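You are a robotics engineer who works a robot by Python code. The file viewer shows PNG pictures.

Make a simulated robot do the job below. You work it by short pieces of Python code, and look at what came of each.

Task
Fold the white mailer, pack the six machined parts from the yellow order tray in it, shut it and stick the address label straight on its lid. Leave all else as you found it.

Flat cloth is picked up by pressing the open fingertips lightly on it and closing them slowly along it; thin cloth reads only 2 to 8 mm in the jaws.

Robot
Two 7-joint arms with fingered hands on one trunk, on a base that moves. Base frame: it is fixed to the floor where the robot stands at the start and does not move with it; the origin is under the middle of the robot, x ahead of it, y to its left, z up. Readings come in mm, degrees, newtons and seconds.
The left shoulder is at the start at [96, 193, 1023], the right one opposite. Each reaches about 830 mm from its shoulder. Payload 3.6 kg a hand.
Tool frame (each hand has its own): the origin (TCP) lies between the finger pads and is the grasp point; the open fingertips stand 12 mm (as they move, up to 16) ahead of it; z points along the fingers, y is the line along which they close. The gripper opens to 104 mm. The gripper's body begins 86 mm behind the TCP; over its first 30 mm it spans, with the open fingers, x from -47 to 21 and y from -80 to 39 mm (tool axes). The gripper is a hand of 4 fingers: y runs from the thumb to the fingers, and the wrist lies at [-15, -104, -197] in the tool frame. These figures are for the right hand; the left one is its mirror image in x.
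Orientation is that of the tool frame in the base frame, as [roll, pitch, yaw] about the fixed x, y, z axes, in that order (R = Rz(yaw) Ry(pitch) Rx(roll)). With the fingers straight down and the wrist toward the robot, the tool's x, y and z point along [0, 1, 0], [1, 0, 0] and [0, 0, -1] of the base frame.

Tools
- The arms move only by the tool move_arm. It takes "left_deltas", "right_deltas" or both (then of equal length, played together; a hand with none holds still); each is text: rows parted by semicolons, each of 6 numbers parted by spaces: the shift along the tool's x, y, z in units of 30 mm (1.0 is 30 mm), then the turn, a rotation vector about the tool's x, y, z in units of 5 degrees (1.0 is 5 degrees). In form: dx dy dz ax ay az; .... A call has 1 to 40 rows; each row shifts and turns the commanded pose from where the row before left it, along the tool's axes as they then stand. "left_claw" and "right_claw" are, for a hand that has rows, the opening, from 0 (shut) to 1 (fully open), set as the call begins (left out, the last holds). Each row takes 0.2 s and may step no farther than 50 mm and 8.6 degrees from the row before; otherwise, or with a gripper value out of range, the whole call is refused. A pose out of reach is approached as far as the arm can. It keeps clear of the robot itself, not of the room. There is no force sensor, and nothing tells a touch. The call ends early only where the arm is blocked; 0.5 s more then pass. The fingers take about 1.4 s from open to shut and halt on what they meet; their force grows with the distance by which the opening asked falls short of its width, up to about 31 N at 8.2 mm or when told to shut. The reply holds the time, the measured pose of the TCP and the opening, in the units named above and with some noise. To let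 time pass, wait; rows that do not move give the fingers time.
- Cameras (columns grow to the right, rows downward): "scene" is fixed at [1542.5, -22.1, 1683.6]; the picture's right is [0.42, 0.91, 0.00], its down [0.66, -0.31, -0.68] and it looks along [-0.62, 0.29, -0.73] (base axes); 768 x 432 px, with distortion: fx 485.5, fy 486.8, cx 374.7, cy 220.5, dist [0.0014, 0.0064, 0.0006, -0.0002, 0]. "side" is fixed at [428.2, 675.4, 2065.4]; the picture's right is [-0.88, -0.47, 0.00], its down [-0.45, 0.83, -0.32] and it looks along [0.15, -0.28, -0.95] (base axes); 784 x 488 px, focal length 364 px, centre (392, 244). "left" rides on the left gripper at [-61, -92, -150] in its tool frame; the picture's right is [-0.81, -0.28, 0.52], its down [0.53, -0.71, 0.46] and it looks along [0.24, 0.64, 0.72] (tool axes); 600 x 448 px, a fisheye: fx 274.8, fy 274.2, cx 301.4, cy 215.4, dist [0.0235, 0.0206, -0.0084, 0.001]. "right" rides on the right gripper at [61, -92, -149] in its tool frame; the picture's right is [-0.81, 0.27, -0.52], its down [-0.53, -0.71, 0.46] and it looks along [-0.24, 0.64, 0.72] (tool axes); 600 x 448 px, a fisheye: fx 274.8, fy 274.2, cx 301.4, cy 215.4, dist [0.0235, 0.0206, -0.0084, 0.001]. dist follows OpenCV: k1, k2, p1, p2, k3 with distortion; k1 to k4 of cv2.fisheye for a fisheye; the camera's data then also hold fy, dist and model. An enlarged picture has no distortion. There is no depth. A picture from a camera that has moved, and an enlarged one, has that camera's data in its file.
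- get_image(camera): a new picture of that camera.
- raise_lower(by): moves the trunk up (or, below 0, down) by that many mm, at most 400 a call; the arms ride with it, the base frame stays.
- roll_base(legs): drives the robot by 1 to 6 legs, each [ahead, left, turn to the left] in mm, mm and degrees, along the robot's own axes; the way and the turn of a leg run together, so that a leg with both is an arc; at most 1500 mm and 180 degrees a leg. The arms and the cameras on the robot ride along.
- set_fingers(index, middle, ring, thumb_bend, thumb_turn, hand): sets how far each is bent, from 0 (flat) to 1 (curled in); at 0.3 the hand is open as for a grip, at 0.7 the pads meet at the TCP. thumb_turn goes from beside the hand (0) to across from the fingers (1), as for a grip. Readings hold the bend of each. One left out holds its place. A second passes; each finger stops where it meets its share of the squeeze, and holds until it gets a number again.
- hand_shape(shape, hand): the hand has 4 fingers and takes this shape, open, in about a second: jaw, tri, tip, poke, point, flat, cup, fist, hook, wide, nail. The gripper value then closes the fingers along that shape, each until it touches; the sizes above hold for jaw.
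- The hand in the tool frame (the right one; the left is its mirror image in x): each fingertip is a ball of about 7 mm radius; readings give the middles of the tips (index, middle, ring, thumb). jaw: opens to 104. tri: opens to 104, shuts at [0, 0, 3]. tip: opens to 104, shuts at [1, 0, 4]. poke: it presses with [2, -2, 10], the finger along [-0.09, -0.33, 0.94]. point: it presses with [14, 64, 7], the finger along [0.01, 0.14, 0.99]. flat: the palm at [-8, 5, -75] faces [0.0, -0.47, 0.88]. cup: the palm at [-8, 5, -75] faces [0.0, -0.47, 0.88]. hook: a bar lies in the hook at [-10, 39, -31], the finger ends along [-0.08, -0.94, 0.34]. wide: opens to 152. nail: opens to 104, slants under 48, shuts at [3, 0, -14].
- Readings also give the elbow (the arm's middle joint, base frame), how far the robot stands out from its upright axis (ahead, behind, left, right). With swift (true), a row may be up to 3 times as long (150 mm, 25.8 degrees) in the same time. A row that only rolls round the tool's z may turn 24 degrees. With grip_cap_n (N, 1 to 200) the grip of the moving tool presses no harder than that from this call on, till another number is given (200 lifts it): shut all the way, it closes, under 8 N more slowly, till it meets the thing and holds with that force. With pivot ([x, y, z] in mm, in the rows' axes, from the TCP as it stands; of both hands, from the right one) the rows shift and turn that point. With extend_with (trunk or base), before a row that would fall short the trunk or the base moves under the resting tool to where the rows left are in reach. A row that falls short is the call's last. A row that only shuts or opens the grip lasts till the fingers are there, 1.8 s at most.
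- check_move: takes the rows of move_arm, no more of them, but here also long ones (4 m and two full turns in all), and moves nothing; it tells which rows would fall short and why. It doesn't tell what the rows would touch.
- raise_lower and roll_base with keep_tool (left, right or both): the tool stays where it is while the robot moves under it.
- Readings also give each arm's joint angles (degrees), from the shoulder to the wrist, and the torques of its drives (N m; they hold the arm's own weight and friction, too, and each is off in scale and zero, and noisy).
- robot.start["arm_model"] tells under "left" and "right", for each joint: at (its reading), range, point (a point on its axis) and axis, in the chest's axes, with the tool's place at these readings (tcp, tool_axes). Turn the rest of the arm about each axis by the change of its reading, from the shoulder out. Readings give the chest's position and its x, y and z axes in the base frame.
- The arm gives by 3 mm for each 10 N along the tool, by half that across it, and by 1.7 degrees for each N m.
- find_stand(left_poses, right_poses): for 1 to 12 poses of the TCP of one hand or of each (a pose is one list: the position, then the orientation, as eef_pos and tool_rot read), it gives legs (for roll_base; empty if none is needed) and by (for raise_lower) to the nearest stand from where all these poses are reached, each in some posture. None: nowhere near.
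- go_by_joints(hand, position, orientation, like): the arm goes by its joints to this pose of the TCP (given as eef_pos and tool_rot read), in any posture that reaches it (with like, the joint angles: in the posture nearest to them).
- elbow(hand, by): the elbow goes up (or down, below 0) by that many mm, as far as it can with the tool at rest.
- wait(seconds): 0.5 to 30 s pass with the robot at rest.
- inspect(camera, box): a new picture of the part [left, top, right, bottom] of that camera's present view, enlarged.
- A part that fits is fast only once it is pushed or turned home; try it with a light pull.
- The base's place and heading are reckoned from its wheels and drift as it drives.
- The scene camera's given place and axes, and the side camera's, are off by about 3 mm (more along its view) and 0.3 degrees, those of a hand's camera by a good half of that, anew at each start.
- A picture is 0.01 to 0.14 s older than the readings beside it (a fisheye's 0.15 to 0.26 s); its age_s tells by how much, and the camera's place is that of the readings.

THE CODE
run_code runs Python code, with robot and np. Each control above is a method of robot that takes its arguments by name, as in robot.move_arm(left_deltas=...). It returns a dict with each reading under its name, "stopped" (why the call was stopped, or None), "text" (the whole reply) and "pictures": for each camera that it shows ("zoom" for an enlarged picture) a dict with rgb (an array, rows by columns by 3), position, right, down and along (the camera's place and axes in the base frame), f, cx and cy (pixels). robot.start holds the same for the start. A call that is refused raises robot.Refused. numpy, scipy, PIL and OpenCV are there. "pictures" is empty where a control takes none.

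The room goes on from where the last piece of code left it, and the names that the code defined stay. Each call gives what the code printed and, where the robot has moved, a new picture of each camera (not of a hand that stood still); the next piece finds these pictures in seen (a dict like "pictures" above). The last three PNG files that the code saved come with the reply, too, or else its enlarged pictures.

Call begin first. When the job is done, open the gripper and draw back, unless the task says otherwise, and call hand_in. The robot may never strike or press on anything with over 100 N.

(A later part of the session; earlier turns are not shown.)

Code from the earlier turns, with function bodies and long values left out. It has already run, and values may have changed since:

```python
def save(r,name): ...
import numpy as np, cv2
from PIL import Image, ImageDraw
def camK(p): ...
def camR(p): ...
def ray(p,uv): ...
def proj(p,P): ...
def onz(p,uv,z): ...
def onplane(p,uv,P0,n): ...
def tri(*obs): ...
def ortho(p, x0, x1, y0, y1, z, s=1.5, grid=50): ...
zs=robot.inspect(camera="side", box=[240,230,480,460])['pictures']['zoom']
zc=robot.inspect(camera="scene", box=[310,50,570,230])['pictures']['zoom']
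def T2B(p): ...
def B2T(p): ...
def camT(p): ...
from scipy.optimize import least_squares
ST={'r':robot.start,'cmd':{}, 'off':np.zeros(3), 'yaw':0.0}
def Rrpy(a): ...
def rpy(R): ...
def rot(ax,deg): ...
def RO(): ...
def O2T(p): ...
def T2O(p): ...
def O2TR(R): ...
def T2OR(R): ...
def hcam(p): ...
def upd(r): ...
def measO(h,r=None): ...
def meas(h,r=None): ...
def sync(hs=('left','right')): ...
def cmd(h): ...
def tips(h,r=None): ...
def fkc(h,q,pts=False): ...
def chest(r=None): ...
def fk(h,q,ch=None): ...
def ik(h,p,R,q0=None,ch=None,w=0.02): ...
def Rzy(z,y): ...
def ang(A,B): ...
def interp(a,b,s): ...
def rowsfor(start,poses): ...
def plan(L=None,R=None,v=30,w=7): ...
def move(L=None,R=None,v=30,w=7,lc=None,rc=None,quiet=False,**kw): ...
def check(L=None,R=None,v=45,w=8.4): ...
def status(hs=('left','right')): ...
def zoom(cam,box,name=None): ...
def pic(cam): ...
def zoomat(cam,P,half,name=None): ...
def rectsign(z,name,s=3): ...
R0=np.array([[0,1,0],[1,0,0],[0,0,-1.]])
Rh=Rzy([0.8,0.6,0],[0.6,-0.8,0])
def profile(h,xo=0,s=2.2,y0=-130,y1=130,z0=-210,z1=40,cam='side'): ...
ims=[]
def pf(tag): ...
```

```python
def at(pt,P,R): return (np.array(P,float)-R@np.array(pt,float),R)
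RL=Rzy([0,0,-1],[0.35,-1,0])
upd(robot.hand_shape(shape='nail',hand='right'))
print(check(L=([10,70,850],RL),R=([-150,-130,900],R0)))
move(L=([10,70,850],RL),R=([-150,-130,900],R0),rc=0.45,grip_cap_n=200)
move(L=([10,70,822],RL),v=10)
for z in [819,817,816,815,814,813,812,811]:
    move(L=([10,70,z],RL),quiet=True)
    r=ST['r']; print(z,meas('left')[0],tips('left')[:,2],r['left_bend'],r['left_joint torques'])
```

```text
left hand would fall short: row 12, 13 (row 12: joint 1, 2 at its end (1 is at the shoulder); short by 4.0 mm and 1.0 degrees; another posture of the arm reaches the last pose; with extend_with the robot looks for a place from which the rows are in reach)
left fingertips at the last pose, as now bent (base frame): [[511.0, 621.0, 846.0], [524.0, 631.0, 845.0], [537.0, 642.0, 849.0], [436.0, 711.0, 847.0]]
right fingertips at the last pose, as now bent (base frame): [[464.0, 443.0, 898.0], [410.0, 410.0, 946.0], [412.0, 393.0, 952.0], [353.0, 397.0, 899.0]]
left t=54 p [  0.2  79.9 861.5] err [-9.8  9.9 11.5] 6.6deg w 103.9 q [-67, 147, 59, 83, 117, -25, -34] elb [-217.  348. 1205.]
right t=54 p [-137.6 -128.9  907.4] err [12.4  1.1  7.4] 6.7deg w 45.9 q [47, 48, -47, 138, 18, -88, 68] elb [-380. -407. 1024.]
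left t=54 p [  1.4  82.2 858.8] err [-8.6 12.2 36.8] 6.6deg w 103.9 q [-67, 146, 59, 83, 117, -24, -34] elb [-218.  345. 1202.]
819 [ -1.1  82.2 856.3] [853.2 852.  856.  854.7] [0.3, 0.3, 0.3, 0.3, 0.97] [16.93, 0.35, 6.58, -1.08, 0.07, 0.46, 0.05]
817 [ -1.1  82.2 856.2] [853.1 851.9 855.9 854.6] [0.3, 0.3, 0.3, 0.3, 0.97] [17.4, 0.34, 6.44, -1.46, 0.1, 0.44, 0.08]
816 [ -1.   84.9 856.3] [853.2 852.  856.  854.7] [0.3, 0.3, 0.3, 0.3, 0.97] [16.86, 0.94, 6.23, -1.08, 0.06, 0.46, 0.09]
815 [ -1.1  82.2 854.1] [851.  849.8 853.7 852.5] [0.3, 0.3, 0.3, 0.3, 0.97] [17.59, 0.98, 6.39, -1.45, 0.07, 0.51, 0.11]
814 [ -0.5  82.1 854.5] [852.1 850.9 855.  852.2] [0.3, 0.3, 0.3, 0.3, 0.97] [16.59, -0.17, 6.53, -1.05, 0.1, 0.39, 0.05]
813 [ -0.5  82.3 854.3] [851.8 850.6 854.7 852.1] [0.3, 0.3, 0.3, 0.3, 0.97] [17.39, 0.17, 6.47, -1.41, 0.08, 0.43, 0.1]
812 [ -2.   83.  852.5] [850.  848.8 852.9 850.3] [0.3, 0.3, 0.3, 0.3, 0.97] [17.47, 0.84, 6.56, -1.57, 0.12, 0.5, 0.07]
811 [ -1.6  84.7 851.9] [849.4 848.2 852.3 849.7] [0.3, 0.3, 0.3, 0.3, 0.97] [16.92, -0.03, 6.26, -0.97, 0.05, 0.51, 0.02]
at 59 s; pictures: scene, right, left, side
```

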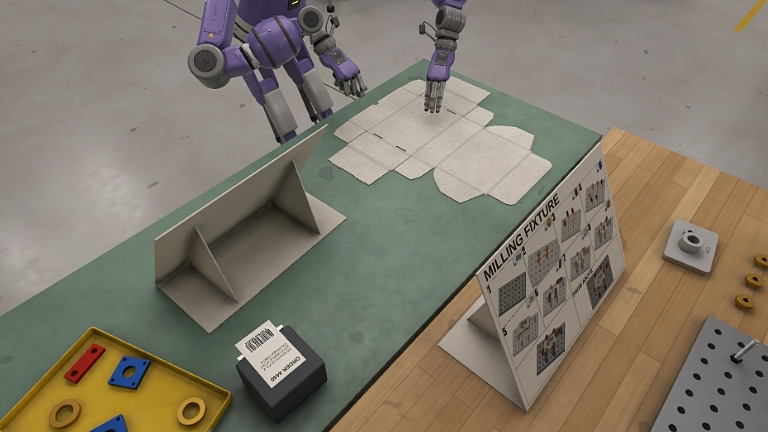

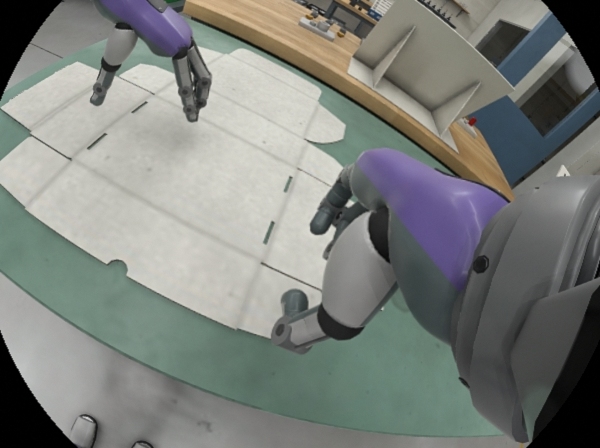

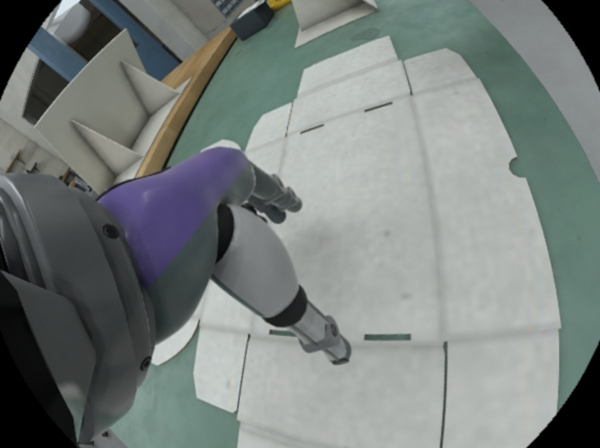

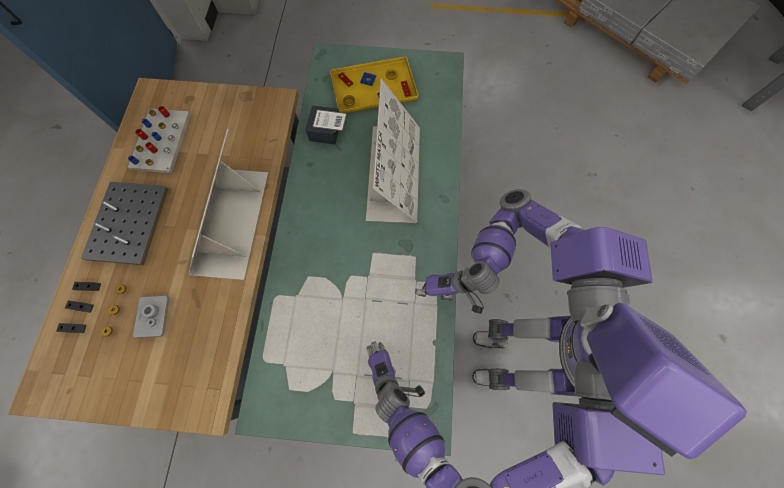

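```python
print(ST['r']['text'][:400])
lib4 = r'''
def at(pt,P,R): return (np.array(P,float)-R@np.array(pt,float),R)
R0=np.array([[0,1,0],[1,0,0],[0,0,-1.]])
def move(L=None,R=None,v=30,w=7,lc=None,rc=None,quiet=False,chk=True,tol=9,**kw):
    P=plan(L,R,v,w); n=len(next(iter(P.values())))
    for i in range(0,n,40):
        args={}; end={}
        for h in P:
            rows,end[h]=rowsfor(ST['cmd'][h],P[h][i:i+40]); args[h+'_deltas']='; '.join(rows)
        if chk:
            t=robot.check_move(**args)['text']
            if 'every row is in reach' not in t:
                print(t.split('left fingertips')[0].split('right fingertips')[0]); raise RuntimeError('not in reach')
        args.update(kw)
        if lc is not None and i==0: args['left_claw']=lc
        if rc is not None and i==0: args['right_claw']=rc
        r=upd(robot.move_arm(**args))
        extra=[l for l in r['text'].split('\n') if not l.startswith(('time','left_','right_','trunk travel','robot x','stands out','chest '))]
        if extra: print('NOTE:',extra)
        for h in P: ST['cmd'][h]=end[h]
        bad=[h for h in P if np.linalg.norm(measO(h)[0]-end[h][0])>tol]
        if r.get('stopped') or bad:
            status(list(P)); sync(list(P)); raise RuntimeError('stopped or off')
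    if not quiet: status(list(P))
    return r
def goj(h,p,R,like=None):
    kw={} if like is None else {'like':[float(x) for x in like]}
    r=upd(robot.go_by_joints(hand=h,position=[float(x) for x in T2O(p)],orientation=[float(x) for x in rpy(T2OR(R))],**kw))
    if np.linalg.norm(meas(h)[0]-p)<4: ST['cmd'][h]=(T2O(p),T2OR(R))
    else: sync([h])
    status([h]); return r
def shape(h,s): return upd(robot.hand_shape(shape=s,hand=h))
def fing(h,**k): return upd(robot.set_fingers(hand=h,**k))
def wait(s=0.5): return upd(robot.wait(seconds=s))
'''
open('lib4.py','w').write(lib4); exec(lib4)
sync()
p,R=cmd('left'); move(L=(p+[-30,40,100],R))
q,e=ik('left',[-20,120,960],RL,q0=[60,50,-45,100,60,-60,0]); print(q,e)
print(ik('left',[10,70,812],RL,q0=q))
goj('left',np.array([-20,120,960.]),RL,like=q)
```

```text
time: 58.8
left_eef_pos: [460.5, 676.3, 851.9]
left_tool_rot: [179.5, -0.1, 49.1]
left_grip_width: 103.9
left_shape: jaw
left_bend: [0.3, 0.3, 0.3, 0.3, 0.97]
left_fingertips: [[-5.9, 57.7, 3.0], [11.7, 58.9, 4.2], [28.2, 59.5, 0.2], [-0.3, -59.4, 1.7]]
left_joint angles: [-66.8, 146.3, 57.3, 83.7, 118.6, -22.7, -35.4]
left_joint torques: [16.92, -0.03, 6.26, -0.97, 0.05, 0.51, 0.02]
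left_elbow: [
NOTE: ["left joints allow a turn about the tool's z of: [50.0, -10.0]"]
left t=61 p [-31.6 124.6 953.3] err [-0.  -0.1  1.4] 0.0deg w 103.9 q [-51, 135, 54, 99, 118, -29, -31] elb [-263.  398. 1274.]
[ 75.1  38.2 -45.   92.4  80.2 -76.6 -32.4] 0.010379594564249889
(array([ 69. ,  24.1, -51.4,  68.8,  73.7, -61.7, -46.6]), 0.007049132322484788)
left t=65 p [-20.1 121.2 961.2] err [-0.1  1.2  1.2] 0.3deg w 103.9 q [76, 38, -45, 93, 80, -77, -32] elb [-274.  372. 1078.]
at 65 s; pictures: scene, left, side
```

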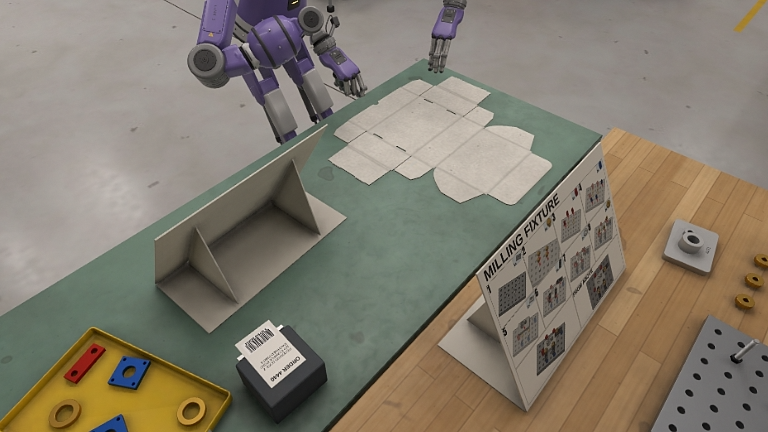

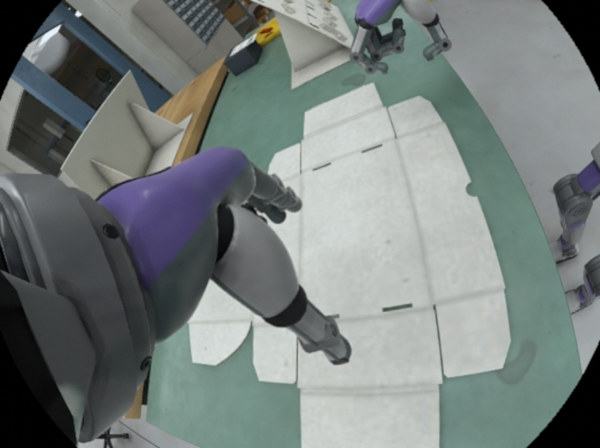

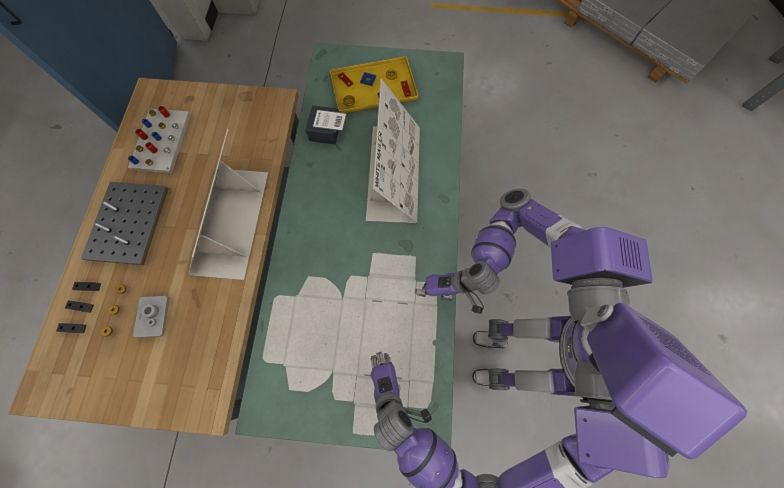

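```python
lib4=lib4.replace("('time','left_','right_',","('time','left_','right_','left joints allow','right joints allow',"); open('lib4.py','w').write(lib4); exec(lib4)
move(L=([10,70,850],RL))
move(L=([10,70,822],RL),v=10)
for z in [819,817,816,815,814,813,812,811]:
    move(L=([10,70,z],RL),quiet=True)
    r=ST['r']; print(z,meas('left')[0],tips('left')[:,2],r['left_bend'],r['left_joint torques'])
```

```text
left t=67 p [  9.4  70.5 849.5] err [-0.6  0.5 -0.5] 0.1deg w 103.9 q [71, 26, -50, 76, 73, -66, -41] elb [-262.  313. 1040.]
left t=68 p [  9.3  70.4 822.3] err [-0.7  0.4  0.3] 0.1deg w 103.9 q [70, 25, -50, 72, 73, -64, -44] elb [-268.  308. 1028.]
819 [ 10.7  70.5 820. ] [817.  815.8 819.8 818.3] [0.3, 0.3, 0.3, 0.3, 0.97] [16.22, 1.82, 5.06, 3.68, 0.27, 0.45, 0.11]
817 [ 10.8  70.9 817.1] [814.1 812.9 816.9 815.4] [0.3, 0.3, 0.3, 0.3, 0.97] [16.01, 1.58, 5.21, 3.28, 0.38, 0.47, 0.06]
816 [ 10.4  71.  816.3] [813.3 812.1 816.1 814.6] [0.3, 0.3, 0.3, 0.3, 0.97] [16.12, 1.29, 5.25, 3.44, 0.36, 0.45, 0.02]
815 [ 10.4  70.9 816.3] [813.3 812.1 816.1 814.6] [0.3, 0.3, 0.3, 0.3, 0.97] [16.41, 1.65, 5.09, 3.79, 0.39, 0.39, 0.12]
814 [  9.4  70.4 815.4] [812.4 811.2 815.2 813.7] [0.3, 0.3, 0.3, 0.3, 0.97] [15.92, 1.24, 5.38, 3.68, 0.34, 0.43, -0.03]
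813 [  9.9  69.8 813.5] [810.6 809.4 813.5 811.7] [0.3, 0.3, 0.3, 0.3, 0.97] [14.85, 1.18, 4.95, 2.83, 0.28, 0.35, 0.02]
812 [ 10.   69.6 813.1] [810.5 809.4 813.4 811. ] [0.3, 0.3, 0.3, 0.3, 0.97] [14.1, 1.48, 4.79, 2.35, 0.09, 0.23, 0.0]
811 [ 10.7  69.4 814.5] [812.  810.9 814.9 812.3] [0.3, 0.3, 0.3, 0.3, 0.97] [13.63, 1.34, 3.64, 2.36, -0.06, 0.17, -0.01]
at 72 s; pictures: scene, left, side
```

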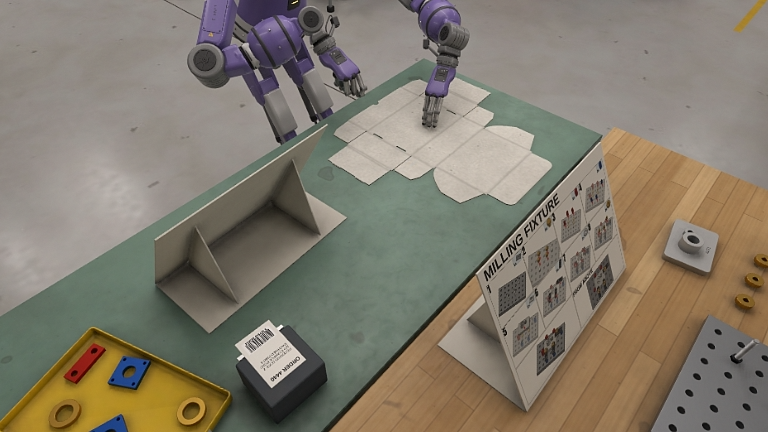

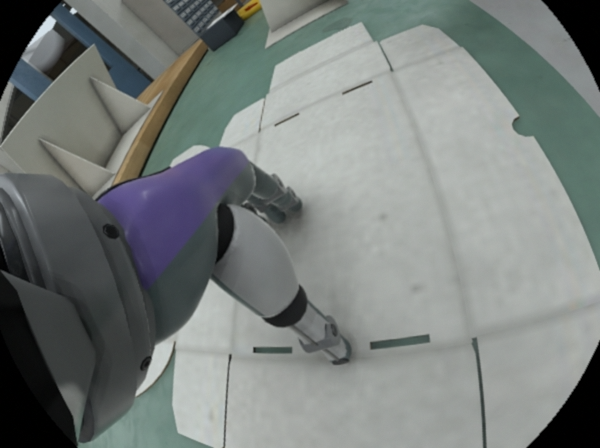

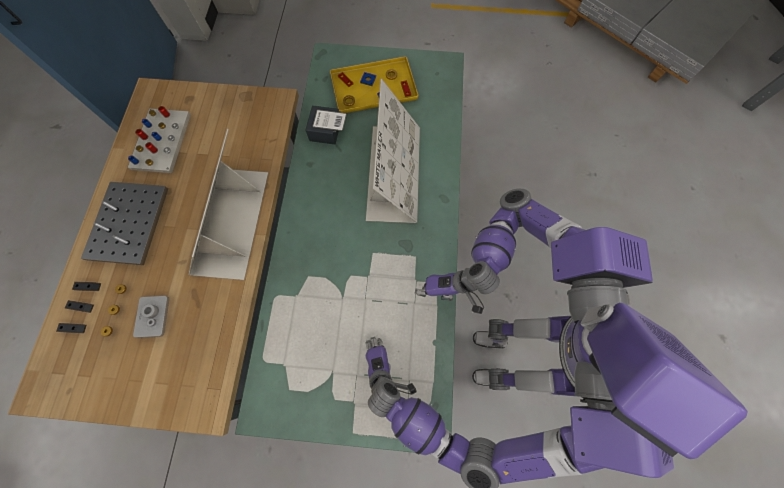

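```python
move(L=([10,70,810],RL),quiet=True)
Rs=rot('y',-6)@R0
fing('right',index=0.05,middle=0.05,ring=0.05); r=wait(0.7)
print(r['right_fingertips'],r['right_bend'])
th=np.array(r['right_fingertips'][3])
move(R=at(th,[-185,-70,850],Rs))
move(R=at(th,[-185,-70,816],Rs),v=12)
for z in [812,811,810,809,808,807,806]:
    move(R=at(th,[-185,-70,z],Rs),quiet=True)
    r=ST['r']; print(z,tips('right')[3],r['right_fingertips'][3],r['right_joint torques'])
zoomat('right',[-175,-70,805],60,'a.png'); zoomat('scene',[-175,-70,815],60,'b.png');
```

```text
[[9.4, 73.8, -9.4], [-11.0, 49.0, -5.1], [-29.2, 38.7, -11.5], [0.8, -31.4, -15.3]] [0.21, 0.4, 0.5, 0.4, 1.0]
right t=76 p [-153.8  -71.8  838.3] err [-1.6 -1.   0.2] 0.4deg w 106.8 q [44, 36, -61, 130, -4, -89, 67] elb [-381. -353.  974.]
right t=77 p [-154.7  -70.6  804.9] err [-2.6  0.2  0.8] 0.2deg w 106.9 q [42, 36, -63, 125, -7, -83, 70] elb [-388. -350.  972.]
812 [-186.8  -71.   812.4] [0.8, -31.4, -15.3] [7.83, 3.7, 4.34, 3.86, -0.69, 0.44, 0.14]
811 [-185.7  -70.6  811.9] [0.8, -31.4, -15.3] [7.82, 3.92, 4.5, 3.71, -0.64, 0.36, 0.15]
810 [-187.7  -70.5  809.3] [0.8, -31.4, -15.3] [7.79, 3.04, 4.44, 3.59, -0.66, 0.41, 0.12]
809 [-188.   -70.2  807.8] [0.8, -31.4, -15.3] [7.8, 2.84, 4.52, 3.76, -0.57, 0.32, 0.09]
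808 [-188.2  -70.2  807.6] [0.8, -31.4, -15.3] [7.71, 2.97, 4.02, 3.28, -0.35, 0.13, 0.05]
807 [-186.3  -69.5  807.3] [1.4, -29.5, -14.9] [6.06, 3.28, 3.36, 2.3, -0.31, 0.22, 0.07]
806 [-185.3  -69.3  808.8] [1.4, -29.5, -14.9] [5.46, 3.39, 2.71, 1.87, -0.19, 0.21, 0.06]
at 81 s; pictures: scene, right, side, a.png, b.png
```

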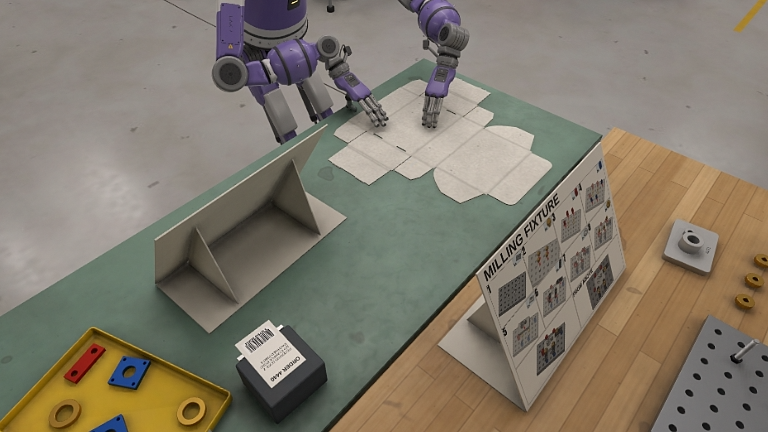

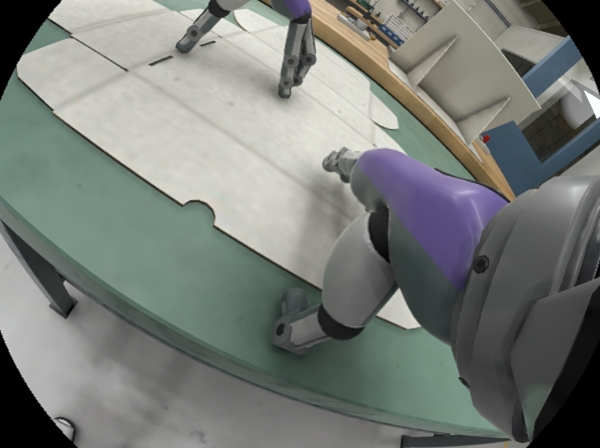

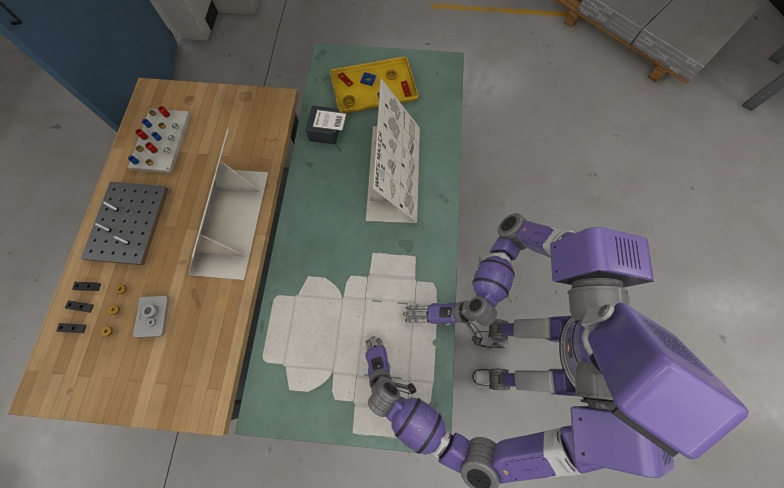

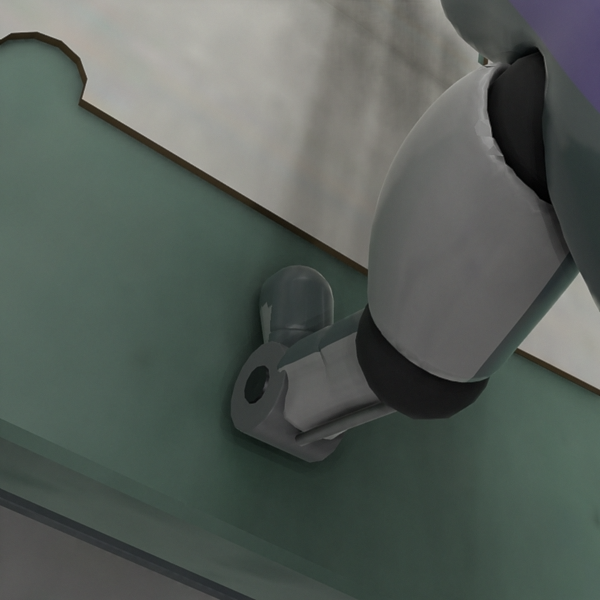

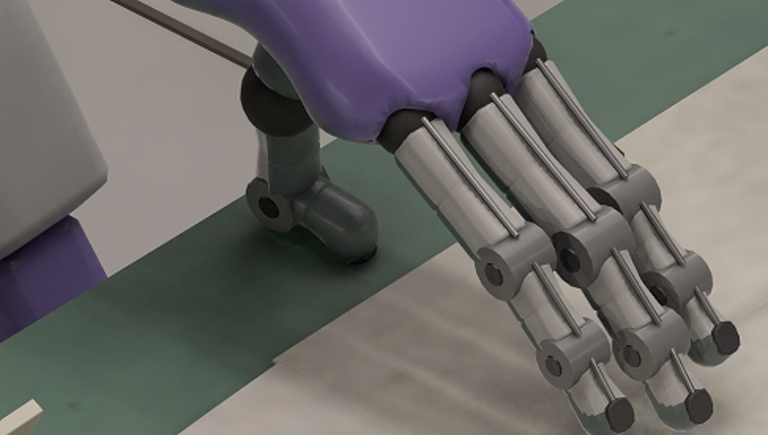

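```python
ims=[]
for u in [-178,-173,-170,-167,-164,-160]:
    move(R=at(th,[u,-70,806.5],Rs),v=3,quiet=True)
    r=ST['r']; print(u,tips('right')[3],r['right_fingertips'][3],r['right_joint torques'])
    z=zoomat('scene',[-165,-80,812],35); ims.append(cv2.resize(z['rgb'],None,fx=.6,fy=.6))
Image.fromarray(np.vstack([np.hstack(ims[:2]),np.hstack(ims[2:4]),np.hstack(ims[4:])])).save('a.png')
```

```text
-178 [-181.8  -68.8  807.4] [0.8, -31.2, -14.5] [7.73, 3.33, 4.31, 1.9, -0.47, 0.35, 0.04]
-173 [-175.7  -70.1  808.1] [0.8, -31.2, -14.5] [8.23, 3.22, 4.03, 2.08, -0.44, 0.44, 0.07]
-170 [-172.7  -68.6  808.3] [0.8, -31.2, -14.5] [8.27, 3.96, 4.29, 2.16, -0.47, 0.23, 0.05]
-167 [-169.3  -69.4  808.5] [0.8, -31.2, -14.5] [8.72, 3.41, 4.44, 1.88, -0.72, 0.43, 0.07]
-164 [-169.2  -69.1  806.4] [1.0, -32.0, -13.5] [9.09, 4.12, 5.13, 1.17, -0.91, 0.47, 0.11]
-160 [-165.   -68.5  806.8] [1.0, -32.0, -13.5] [9.12, 3.83, 5.32, 1.38, -1.01, 0.7, 0.16]
at 85 s; pictures: scene, right, side, a.png
```

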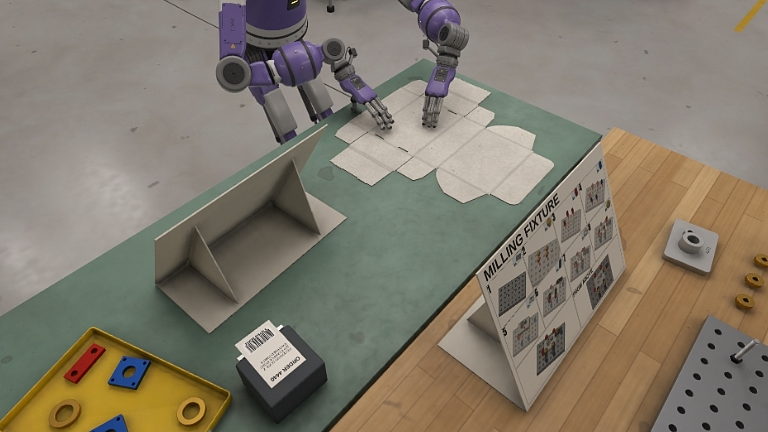

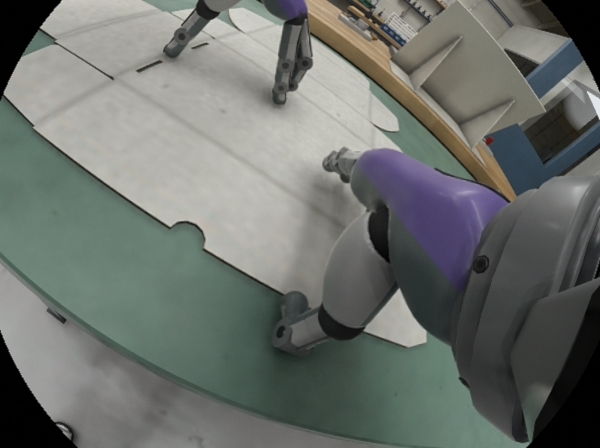

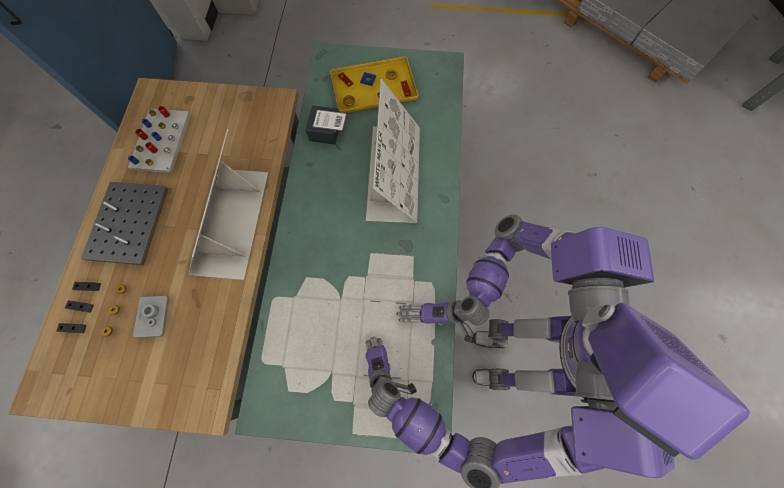

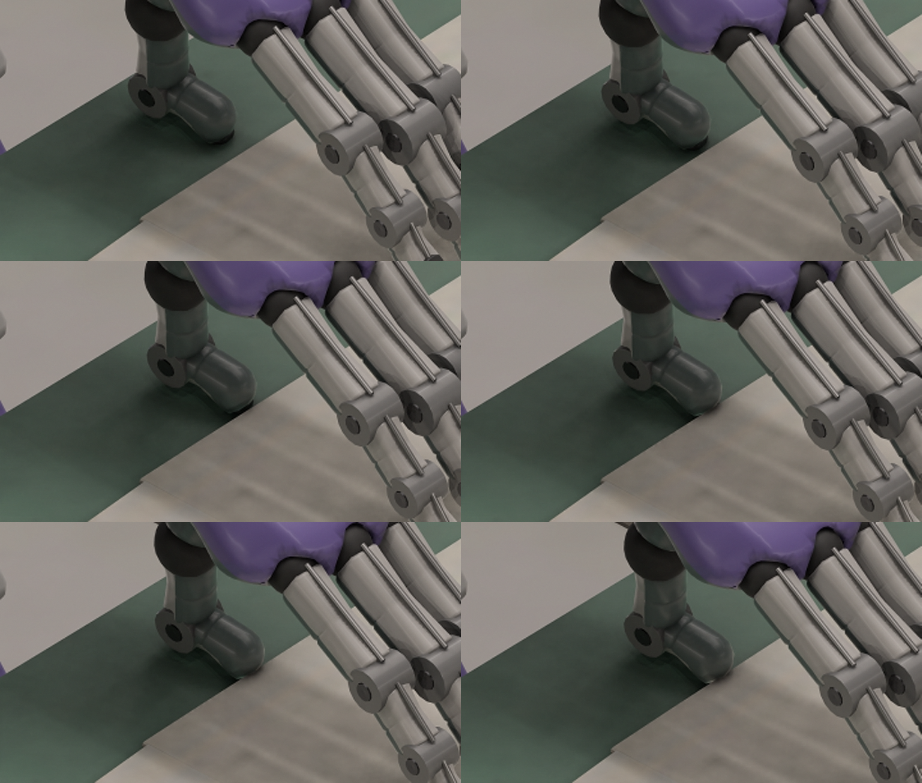

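```python
ims=[]
for u,zz in [(-161,810),(-161,814),(-160,819),(-158,826)]:
    move(R=at(th,[u,-70,zz],Rs),v=2,quiet=True)
    r=ST['r']; print(u,tips('right')[3],r['right_fingertips'][3],r['right_joint torques'])
    z=zoomat('scene',[-160,-80,815],45); ims.append(cv2.resize(z['rgb'],None,fx=.6,fy=.6))
Image.fromarray(np.vstack([np.hstack(ims[:2]),np.hstack(ims[2:4])])).save('a.png')
zoomat('right',[-160,-60,820],50,'b.png');
```

```text
-161 [-164.2  -69.1  805.9] [1.0, -32.0, -13.5] [9.7, 3.63, 5.96, 3.49, -1.04, 0.64, 0.17]
-161 [-164.7  -69.4  811. ] [1.0, -32.0, -13.5] [10.67, 3.47, 6.19, 3.68, -0.81, 0.52, 0.1]
-160 [-162.   -69.2  817.2] [1.4, -30.7, -14.7] [8.95, 3.29, 4.94, 3.49, -0.53, 0.45, 0.09]
-158 [-158.4  -69.1  824.5] [1.4, -30.7, -14.7] [9.78, 2.49, 5.26, 3.71, -0.57, 0.31, 0.07]
at 89 s; pictures: scene, right, side, a.png, b.png
```

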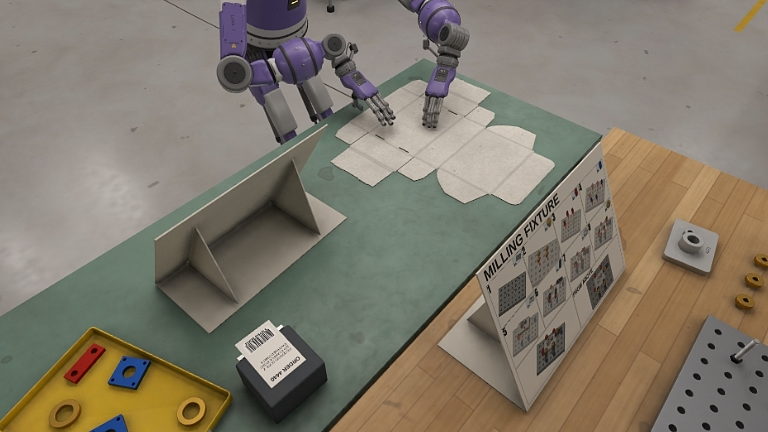

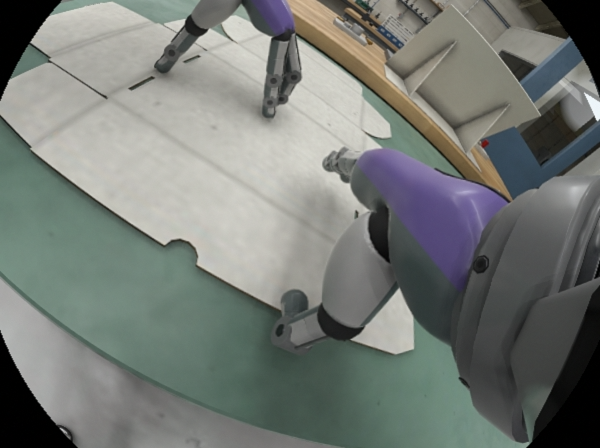

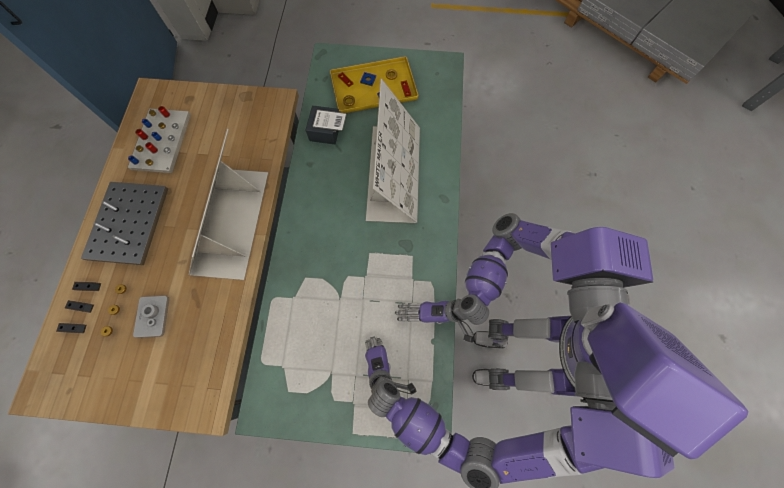

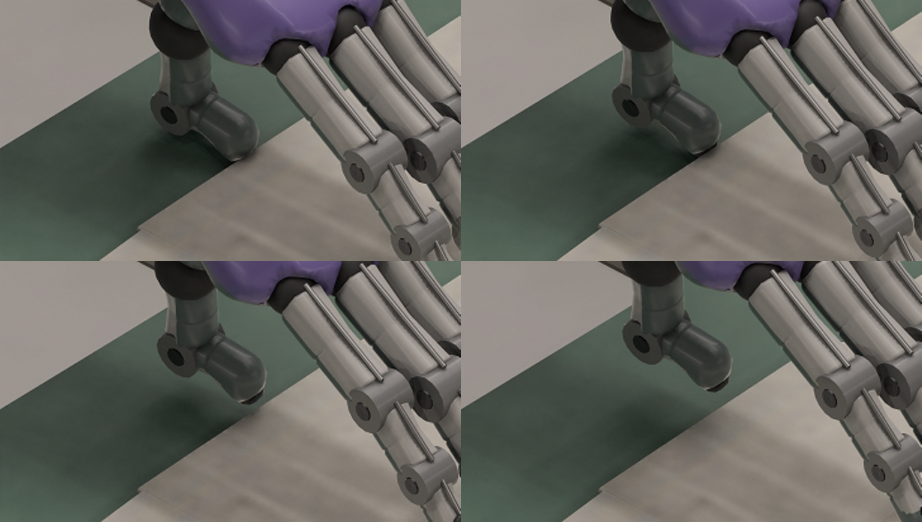

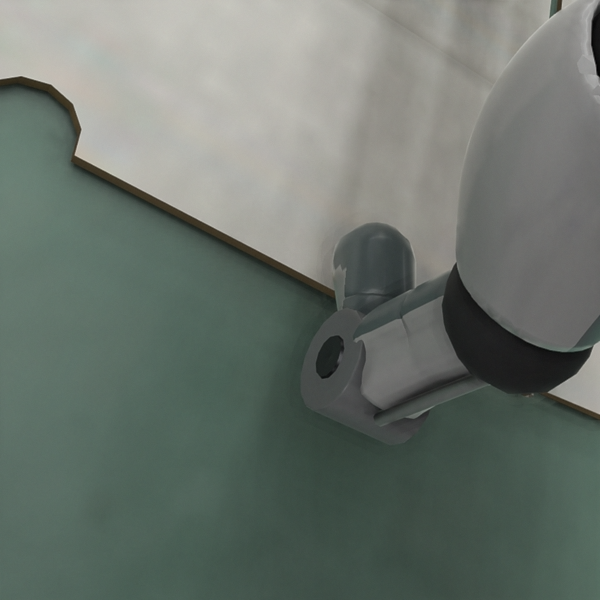

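```python
lib5 = r'''
from matplotlib.path import Path as MPath
'''
lib5 = r'''
def _m(poly): return [(u,-v) for u,v in poly][::-1]
PAN={}
def _add(n,par,hp,ax,poly): PAN[n]=dict(par=par,hp=np.array(hp+(0,),float),ax=np.array(ax,float),poly=np.array([p+(0,) for p in poly],float))
_add('base',None,(0,0),(1,0,0),[(-84.2,-127.8),(84.2,-127.8),(84.2,127.8),(-84.2,127.8)])
_add('F','base',(-84.2,0),(0,1,0),[(-84.2,-123.6),(-84.2,123.6),(-164.8,123.6),(-164.8,10),(-158,8),(-154.5,0),(-158,-8),(-164.8,-10),(-164.8,-123.6)])
_add('B','base',(84.2,0),(0,-1,0),[(84.2,-123.6),(164.2,-123.6),(164.2,123.6),(84.2,123.6)])
_add('L','B',(164.2,0),(0,-1,0),[(164.2,-116.1),(329.2,-116.1),(329.2,116.1),(164.2,116.1)])
_add('K','L',(329.2,0),(0,-1,0),[(329.2,-112.5),(381,-112.5),(392,-109.5),(400,-102),(403.6,-90),(403.6,90),(400,102),(392,109.5),(381,112.5),(329.2,112.5)])
for s,sg in (('l',1),('r',-1)):
    f=(lambda p:p) if sg>0 else _m
    _add('F'+s,'F',(0,sg*123.6),(sg,0,0),f([(-87,123.6),(-87,201),(-90,204.5),(-147,204.5),(-158.7,179),(-162.5,123.6)]))
    _add('B'+s,'B',(0,sg*123.6),(sg,0,0),f([(87,123.6),(162.3,123.6),(158.7,179),(147,204.5),(90,204.5),(87,201)]))
    _add('D'+s,'L',(0,sg*116.1),(sg,0,0),f([(167.5,116.1),(322,116.1),(297,188.6),(236.5,188.6),(207,171),(187,154),(174,138),(168.5,126)]))
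    _add('S'+s,'base',(0,sg*127.8),(sg,0,0),f([(-85,127.8),(85,127.8),(85,209.5),(-85,209.5)]))
    _add('T'+s,'S'+s,(0,sg*209.5),(sg,0,0),f([(-81.5,209.5),(81.5,209.5),(81.5,216),(-81.5,216)]))
    _add('I'+s,'T'+s,(0,sg*216),(sg,0,0),f([(-81.3,216),(81.3,216),(78.5,295),(-78.5,295)]))
BX={k:0.0 for k in PAN if k!='base'}; BX.update(u=0.,v=0.,yaw=0.,z=802.5,rx=0.,ry=0.)
def pframe(n,b=None):
    b=b or BX
    if n=='base': return rot('z',b['yaw'])@rot('y',b['ry'])@rot('x',b['rx']),np.array([b['u'],b['v'],b['z']])
    P=PAN[n]; R,t=pframe(P['par'],b); Ri=rot(P['ax'],b[n]); return R@Ri, t+R@(P['hp']-Ri@P['hp'])
def pw(n,pt,b=None):
    R,t=pframe(n,b); pt=np.array(pt,float)
    if pt.shape[-1]==2: pt=np.concatenate([pt,np.zeros(pt.shape[:-1]+(1,))],-1)
    return pt@R.T+t
def bw(p,b=None):
    b=b or BX; p=np.array(p,float); q=p@rot('z',b['yaw']).T; return q+[b['u'],b['v'],0]
def bR(R,b=None): return rot('z',(b or BX)['yaw'])@R
SLOTS=[((s*28,g*121.5),(s*62,g*121.5)) for s in(1,-1) for g in (1,-1)]
def _inpoly(q,poly):
    x,y=q[:,0],q[:,1]; ins=np.zeros(len(q),bool)
    for a,c in zip(poly,np.roll(poly,-1,0)):
        if a[1]!=c[1]: ins^=((a[1]>y)!=(c[1]>y))&(x<(c[0]-a[0])*(y-a[1])/(c[1]-a[1])+a[0])
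    return ins
def visible(o,P,b=None):
    vis=np.ones(len(P),bool)
    for n in PAN:
        R,t=pframe(n,b); ol=(o-t)@R; Pl=(P-t)@R; dz=Pl[:,2]-ol[2]
        s=-ol[2]/np.where(abs(dz)<1e-9,1e-9,dz); q=ol+(Pl-ol)*s[:,None]
        vis&=~((s>0)&((1-s)*np.linalg.norm(Pl-ol,axis=1)>4)&_inpoly(q,PAN[n]['poly']))
    return vis
def edgepts(step=3,names=None):
    out=[]
    for n in (names or PAN):
        poly=PAN[n]['poly']; A=[];D=[]
        for a,c in zip(poly,np.roll(poly,-1,0)):
            k=max(1,int(np.linalg.norm(c-a)/step))
            for j in range(k): A.append(a+(c-a)*(j+.5)/k); D.append((c-a)/np.linalg.norm(c-a))
        out.append((n,np.array(A),np.array(D)))
    return out
def overlay(c,name=None,b=None,sc=1,extra=None):
    I=Image.fromarray(c['rgb']); 
    if sc!=1: I=I.resize((int(I.width*sc),int(I.height*sc)),Image.BICUBIC)
    D=ImageDraw.Draw(I)
    for n,A,_ in edgepts(4):
        P=pw(n,A,b); vs=visible(c['position'],P,b)&(((P-c['position'])@c['along'])>10)
        for u,v in (proj(c,P[vs])+.5)*sc-.5 if vs.sum()>1 else []: D.rectangle([u-.5,v-.5,u+.5,v+.5],fill=(255,0,0))
    for s in SLOTS:
        P=pw('base',s,b)
        if visible(c['position'],P,b).all():
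            for u,v in (proj(c,P)+.5)*sc-.5: D.ellipse([u-2,v-2,u+2,v+2],outline=(255,255,0))
    if extra is not None:
        for u,v in np.atleast_2d(proj(c,np.array(extra)))*sc: D.ellipse([u-3,v-3,u+3,v+3],outline=(0,255,255))
    if name: I.save(name)
    return np.array(I)
def _white(rgb):
    f=cv2.GaussianBlur(rgb.astype(np.float32),(0,0),1.0)
    return f[...,0]/(f[...,1]+1)*300+f.mean(2)*0.5
def autofit(cams,keys,rng=(10,5,3),names=None,b0=None):
    b=dict(b0 or BX); E=edgepts(5,names); W=[_white(c['rgb']) for c in cams]
    for rg in rng:
        obs=[]
        for c,w in zip(cams,W):
            H_,W_=w.shape
            for n,A,Dd in E:
                P=pw(n,A,b); ok=visible(c['position'],P,b)&(((P-c['position'])@c['along'])>10)
                if ok.sum()<2: continue
                A2=A[ok]; uv=proj(c,P[ok]); t=proj(c,pw(n,A2+Dd[ok],b))-uv; t/=np.linalg.norm(t,axis=1)[:,None]+1e-9; nn=np.c_[-t[:,1],t[:,0]]
                ppm=c['f']/np.linalg.norm(P[ok]-c['position'],axis=1)
                ss=np.linspace(-1,1,41)[None,:]*np.maximum(rg*ppm,2.5)[:,None]
                X=(uv[:,0:1]+nn[:,0:1]*ss).astype(np.float32); Y=(uv[:,1:2]+nn[:,1:2]*ss).astype(np.float32)
                g=abs(cv2.remap(w,X+nn[:,0:1].astype(np.float32),Y+nn[:,1:2].astype(np.float32),cv2.INTER_LINEAR)-cv2.remap(w,X-nn[:,0:1].astype(np.float32),Y-nn[:,1:2].astype(np.float32),cv2.INTER_LINEAR))
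                j=g.argmax(1); gm=g.max(1); ins=(X.min(1)>2)&(Y.min(1)>2)&(X.max(1)<W_-3)&(Y.max(1)<H_-3)&(gm>14)&(j>0)&(j<40)
                if ins.sum()>1:
                    i=np.arange(len(j)); obs.append((c,n,A2[ins],np.c_[X[i,j],Y[i,j]][ins],nn[ins],ppm[ins]))
        x0=np.array([b[k] for k in keys])
        def f(x):
            bb=dict(b); bb.update(zip(keys,x))
            return np.concatenate([((proj(c,pw(n,A,bb))-uv)*nn).sum(1)/ppm for c,n,A,uv,nn,ppm in obs]+[0.03*(x-x0)])
        s=least_squares(f,x0,loss='cauchy',f_scale=max(1,rg/4),max_nfev=15); b.update(zip(keys,[float(x) for x in s.x]))
    e=f(s.x); print('fit',{k:round(b[k],1) for k in keys},'n',len(e),'med %.1f'%np.median(abs(e)))
    return b
def ptfit(obs,keys,b0=None):
    b=dict(b0 or BX); x0=np.array([b[k] for k in keys])
    def f(x):
        bb=dict(b); bb.update(zip(keys,x))
        return np.concatenate([(proj(c,pw(n,pt,bb))-uv)*np.linalg.norm(pw(n,pt,bb)-c['position'])/c['f'] for c,n,pt,uv in obs]+[0.01*(x-x0)])
    s=least_squares(f,x0); b.update(zip(keys,[float(x) for x in s.x])); print('ptfit',{k:round(b[k],1) for k in keys},f(s.x)[:2*len(obs)])
    return b
def look(half=330,c=None,ov=True):
    c=np.array([BX['u']+80,BX['v'],830]) if c is None else c
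    a=zoomat('side',c,half); b=zoomat('scene',c,half*0.8)
    return a,b
'''
open('lib5.py','w').write(lib5); exec(lib5)
print('at start'); b00=autofit([camT(zs),camT(zc)],['u','v','yaw','z'])
a,b=look(); BX['z']=b00['z']
BX=autofit([a,b],['u','v','yaw'],rng=(14,7,3))
BX=autofit([a,b],['u','v','yaw','F'],rng=(4,3))
overlay(a,'a.png'); overlay(b,'b.png');
```

```text
at start
fit {'u': 0.5, 'v': -0.9, 'yaw': 0.1, 'z': 807.0} n 1221 med 0.8
fit {'u': 6.5, 'v': -0.7, 'yaw': 1.2} n 1055 med 0.8
fit {'u': 6.6, 'v': -0.8, 'yaw': 1.2, 'F': 1.9} n 1053 med 0.7
at 89 s; pictures: a.png, b.png
```

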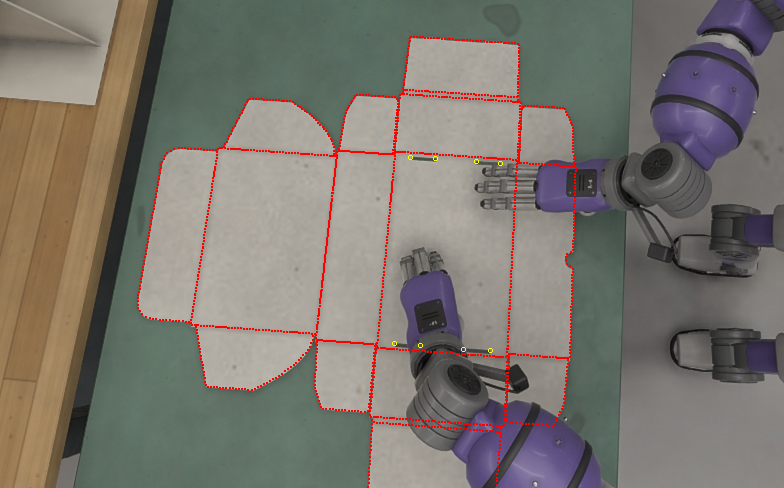

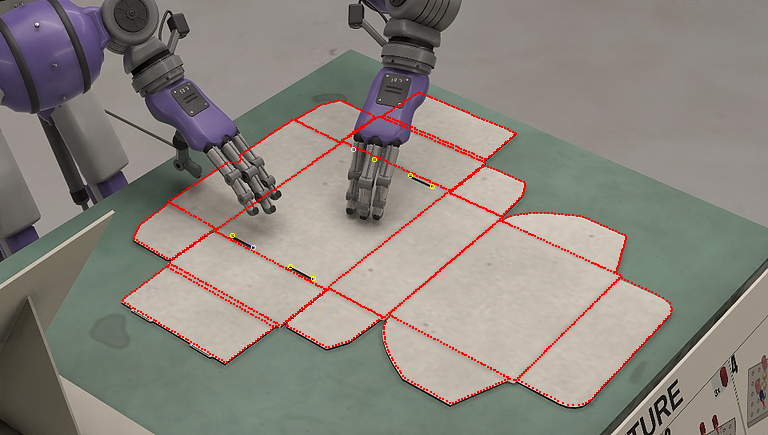

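```python
CC={}
for nm,z in (('side',zs),('scene',zc)):
    b0={k:0.0 for k in BX}; b0['z']=804.
    bb=autofit([camT(z)],['u','v','yaw','z'],b0=b0); CC[nm]=bb
def camT2(p,nm):
    q=camT(p); c=CC[nm]; Rz=rot('z',-c['yaw'])
    q['position']=Rz@(q['position']-[c['u'],c['v'],c['z']])+[0,0,803.]
    for k in ('right','down','along'): q[k]=Rz@q[k]
    return q
def zoom(cam,box,name=None):
    r=robot.inspect(camera=cam,box=[int(x) for x in box]); p=r['pictures']['zoom']
    if name: Image.fromarray(p['rgb']).save(name)
    return camT2(p,cam) if cam in('side','scene') else hcam(p)
def pic(cam):
    r=robot.get_image(camera=cam); p=r['pictures'][cam]
    return camT2(p,cam) if cam in('side','scene') else hcam(p)
BX['z']=803.
move(L=([10,70,835],RL),R=at(th,[-185,-85,830],Rs),v=10)
shape('left','wide'); r=wait(1); print(r['left_fingertips'])
move(L=([10,65,800],RL),v=10)
for z in [797,795,793,791,789]:
    move(L=([10,65,z],RL),quiet=True)
    r=ST['r']; print(z,meas('left')[0],tips('left')[:,2],r['left_bend'],r['left_joint torques'])
a,b=look(); BX=autofit([a,b],['u','v','yaw','F'],rng=(6,4,3))
c=pic('right'); _=autofit([c],['u','v','yaw','F'],rng=(4,3),names=['F','Fl','Fr','Sl','Il'])
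```

```text
fit {'u': 0.7, 'v': 0.1, 'yaw': 0.0, 'z': 809.0} n 592 med 0.6
fit {'u': 1.2, 'v': -4.1, 'yaw': 0.1, 'z': 808.3} n 643 med 0.5
left t=90 p [  9.3  69.9 834.3] err [-0.7 -0.1 -0.7] 0.3deg w 103.8 q [70, 25, -50, 74, 72, -65, -43] elb [-266.  310. 1033.]
right t=90 p [-153.9  -84.9  817.5] err [-1.7  0.9 -0.6] 0.3deg w 107.0 q [42, 39, -62, 128, -5, -84, 69] elb [-393. -364.  980.]
[[-5.9, 82.0, -13.7], [11.3, 82.4, -13.2], [27.9, 83.8, -16.7], [0.0, -83.7, -14.9]]
left t=93 p [ 10.3  66.  799.3] err [ 0.3  1.  -0.7] 0.1deg w 150.9 q [68, 23, -50, 68, 72, -62, -47] elb [-269.  298. 1025.]
797 [ 10.8  66.4 797.7] [811.5 811.1 814.6 812.5] [0.14, 0.16, 0.13, 0.0, 1.0] [15.23, 1.38, 4.8, 3.41, 0.32, 0.35, 0.02]
795 [ 10.4  66.  796.1] [810.2 809.8 813.3 810.6] [0.14, 0.16, 0.13, 0.0, 1.0] [14.67, 1.13, 4.1, 2.91, 0.22, 0.25, -0.01]
793 [  9.9  65.1 796. ] [810.4 810.6 813.5 809.6] [0.14, 0.16, 0.13, 0.0, 1.0] [13.2, 1.51, 3.11, 2.82, -0.1, 0.2, 0.06]
791 [ 10.3  64.9 795.5] [810.2 810.1 813.4 810.9] [0.14, 0.16, 0.13, 0.0, 1.0] [12.23, 1.78, 2.9, 2.21, -0.35, 0.19, 0.03]
789 [  9.8  64.3 793.9] [808.8 810.  812.1 809. ] [0.14, 0.15, 0.13, 0.0, 1.0] [11.49, 2.33, 2.42, 0.63, -0.53, -0.01, -0.07]
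fit {'u': 5.9, 'v': 0.1, 'yaw': 1.1, 'F': 1.3} n 1107 med 0.5
fit {'u': 6.0, 'v': -0.1, 'yaw': 0.9, 'F': 1.5} n 184 med 0.4
at 96 s; pictures: scene, right, left, side, 230_zoom.png, 232_zoom.png
```

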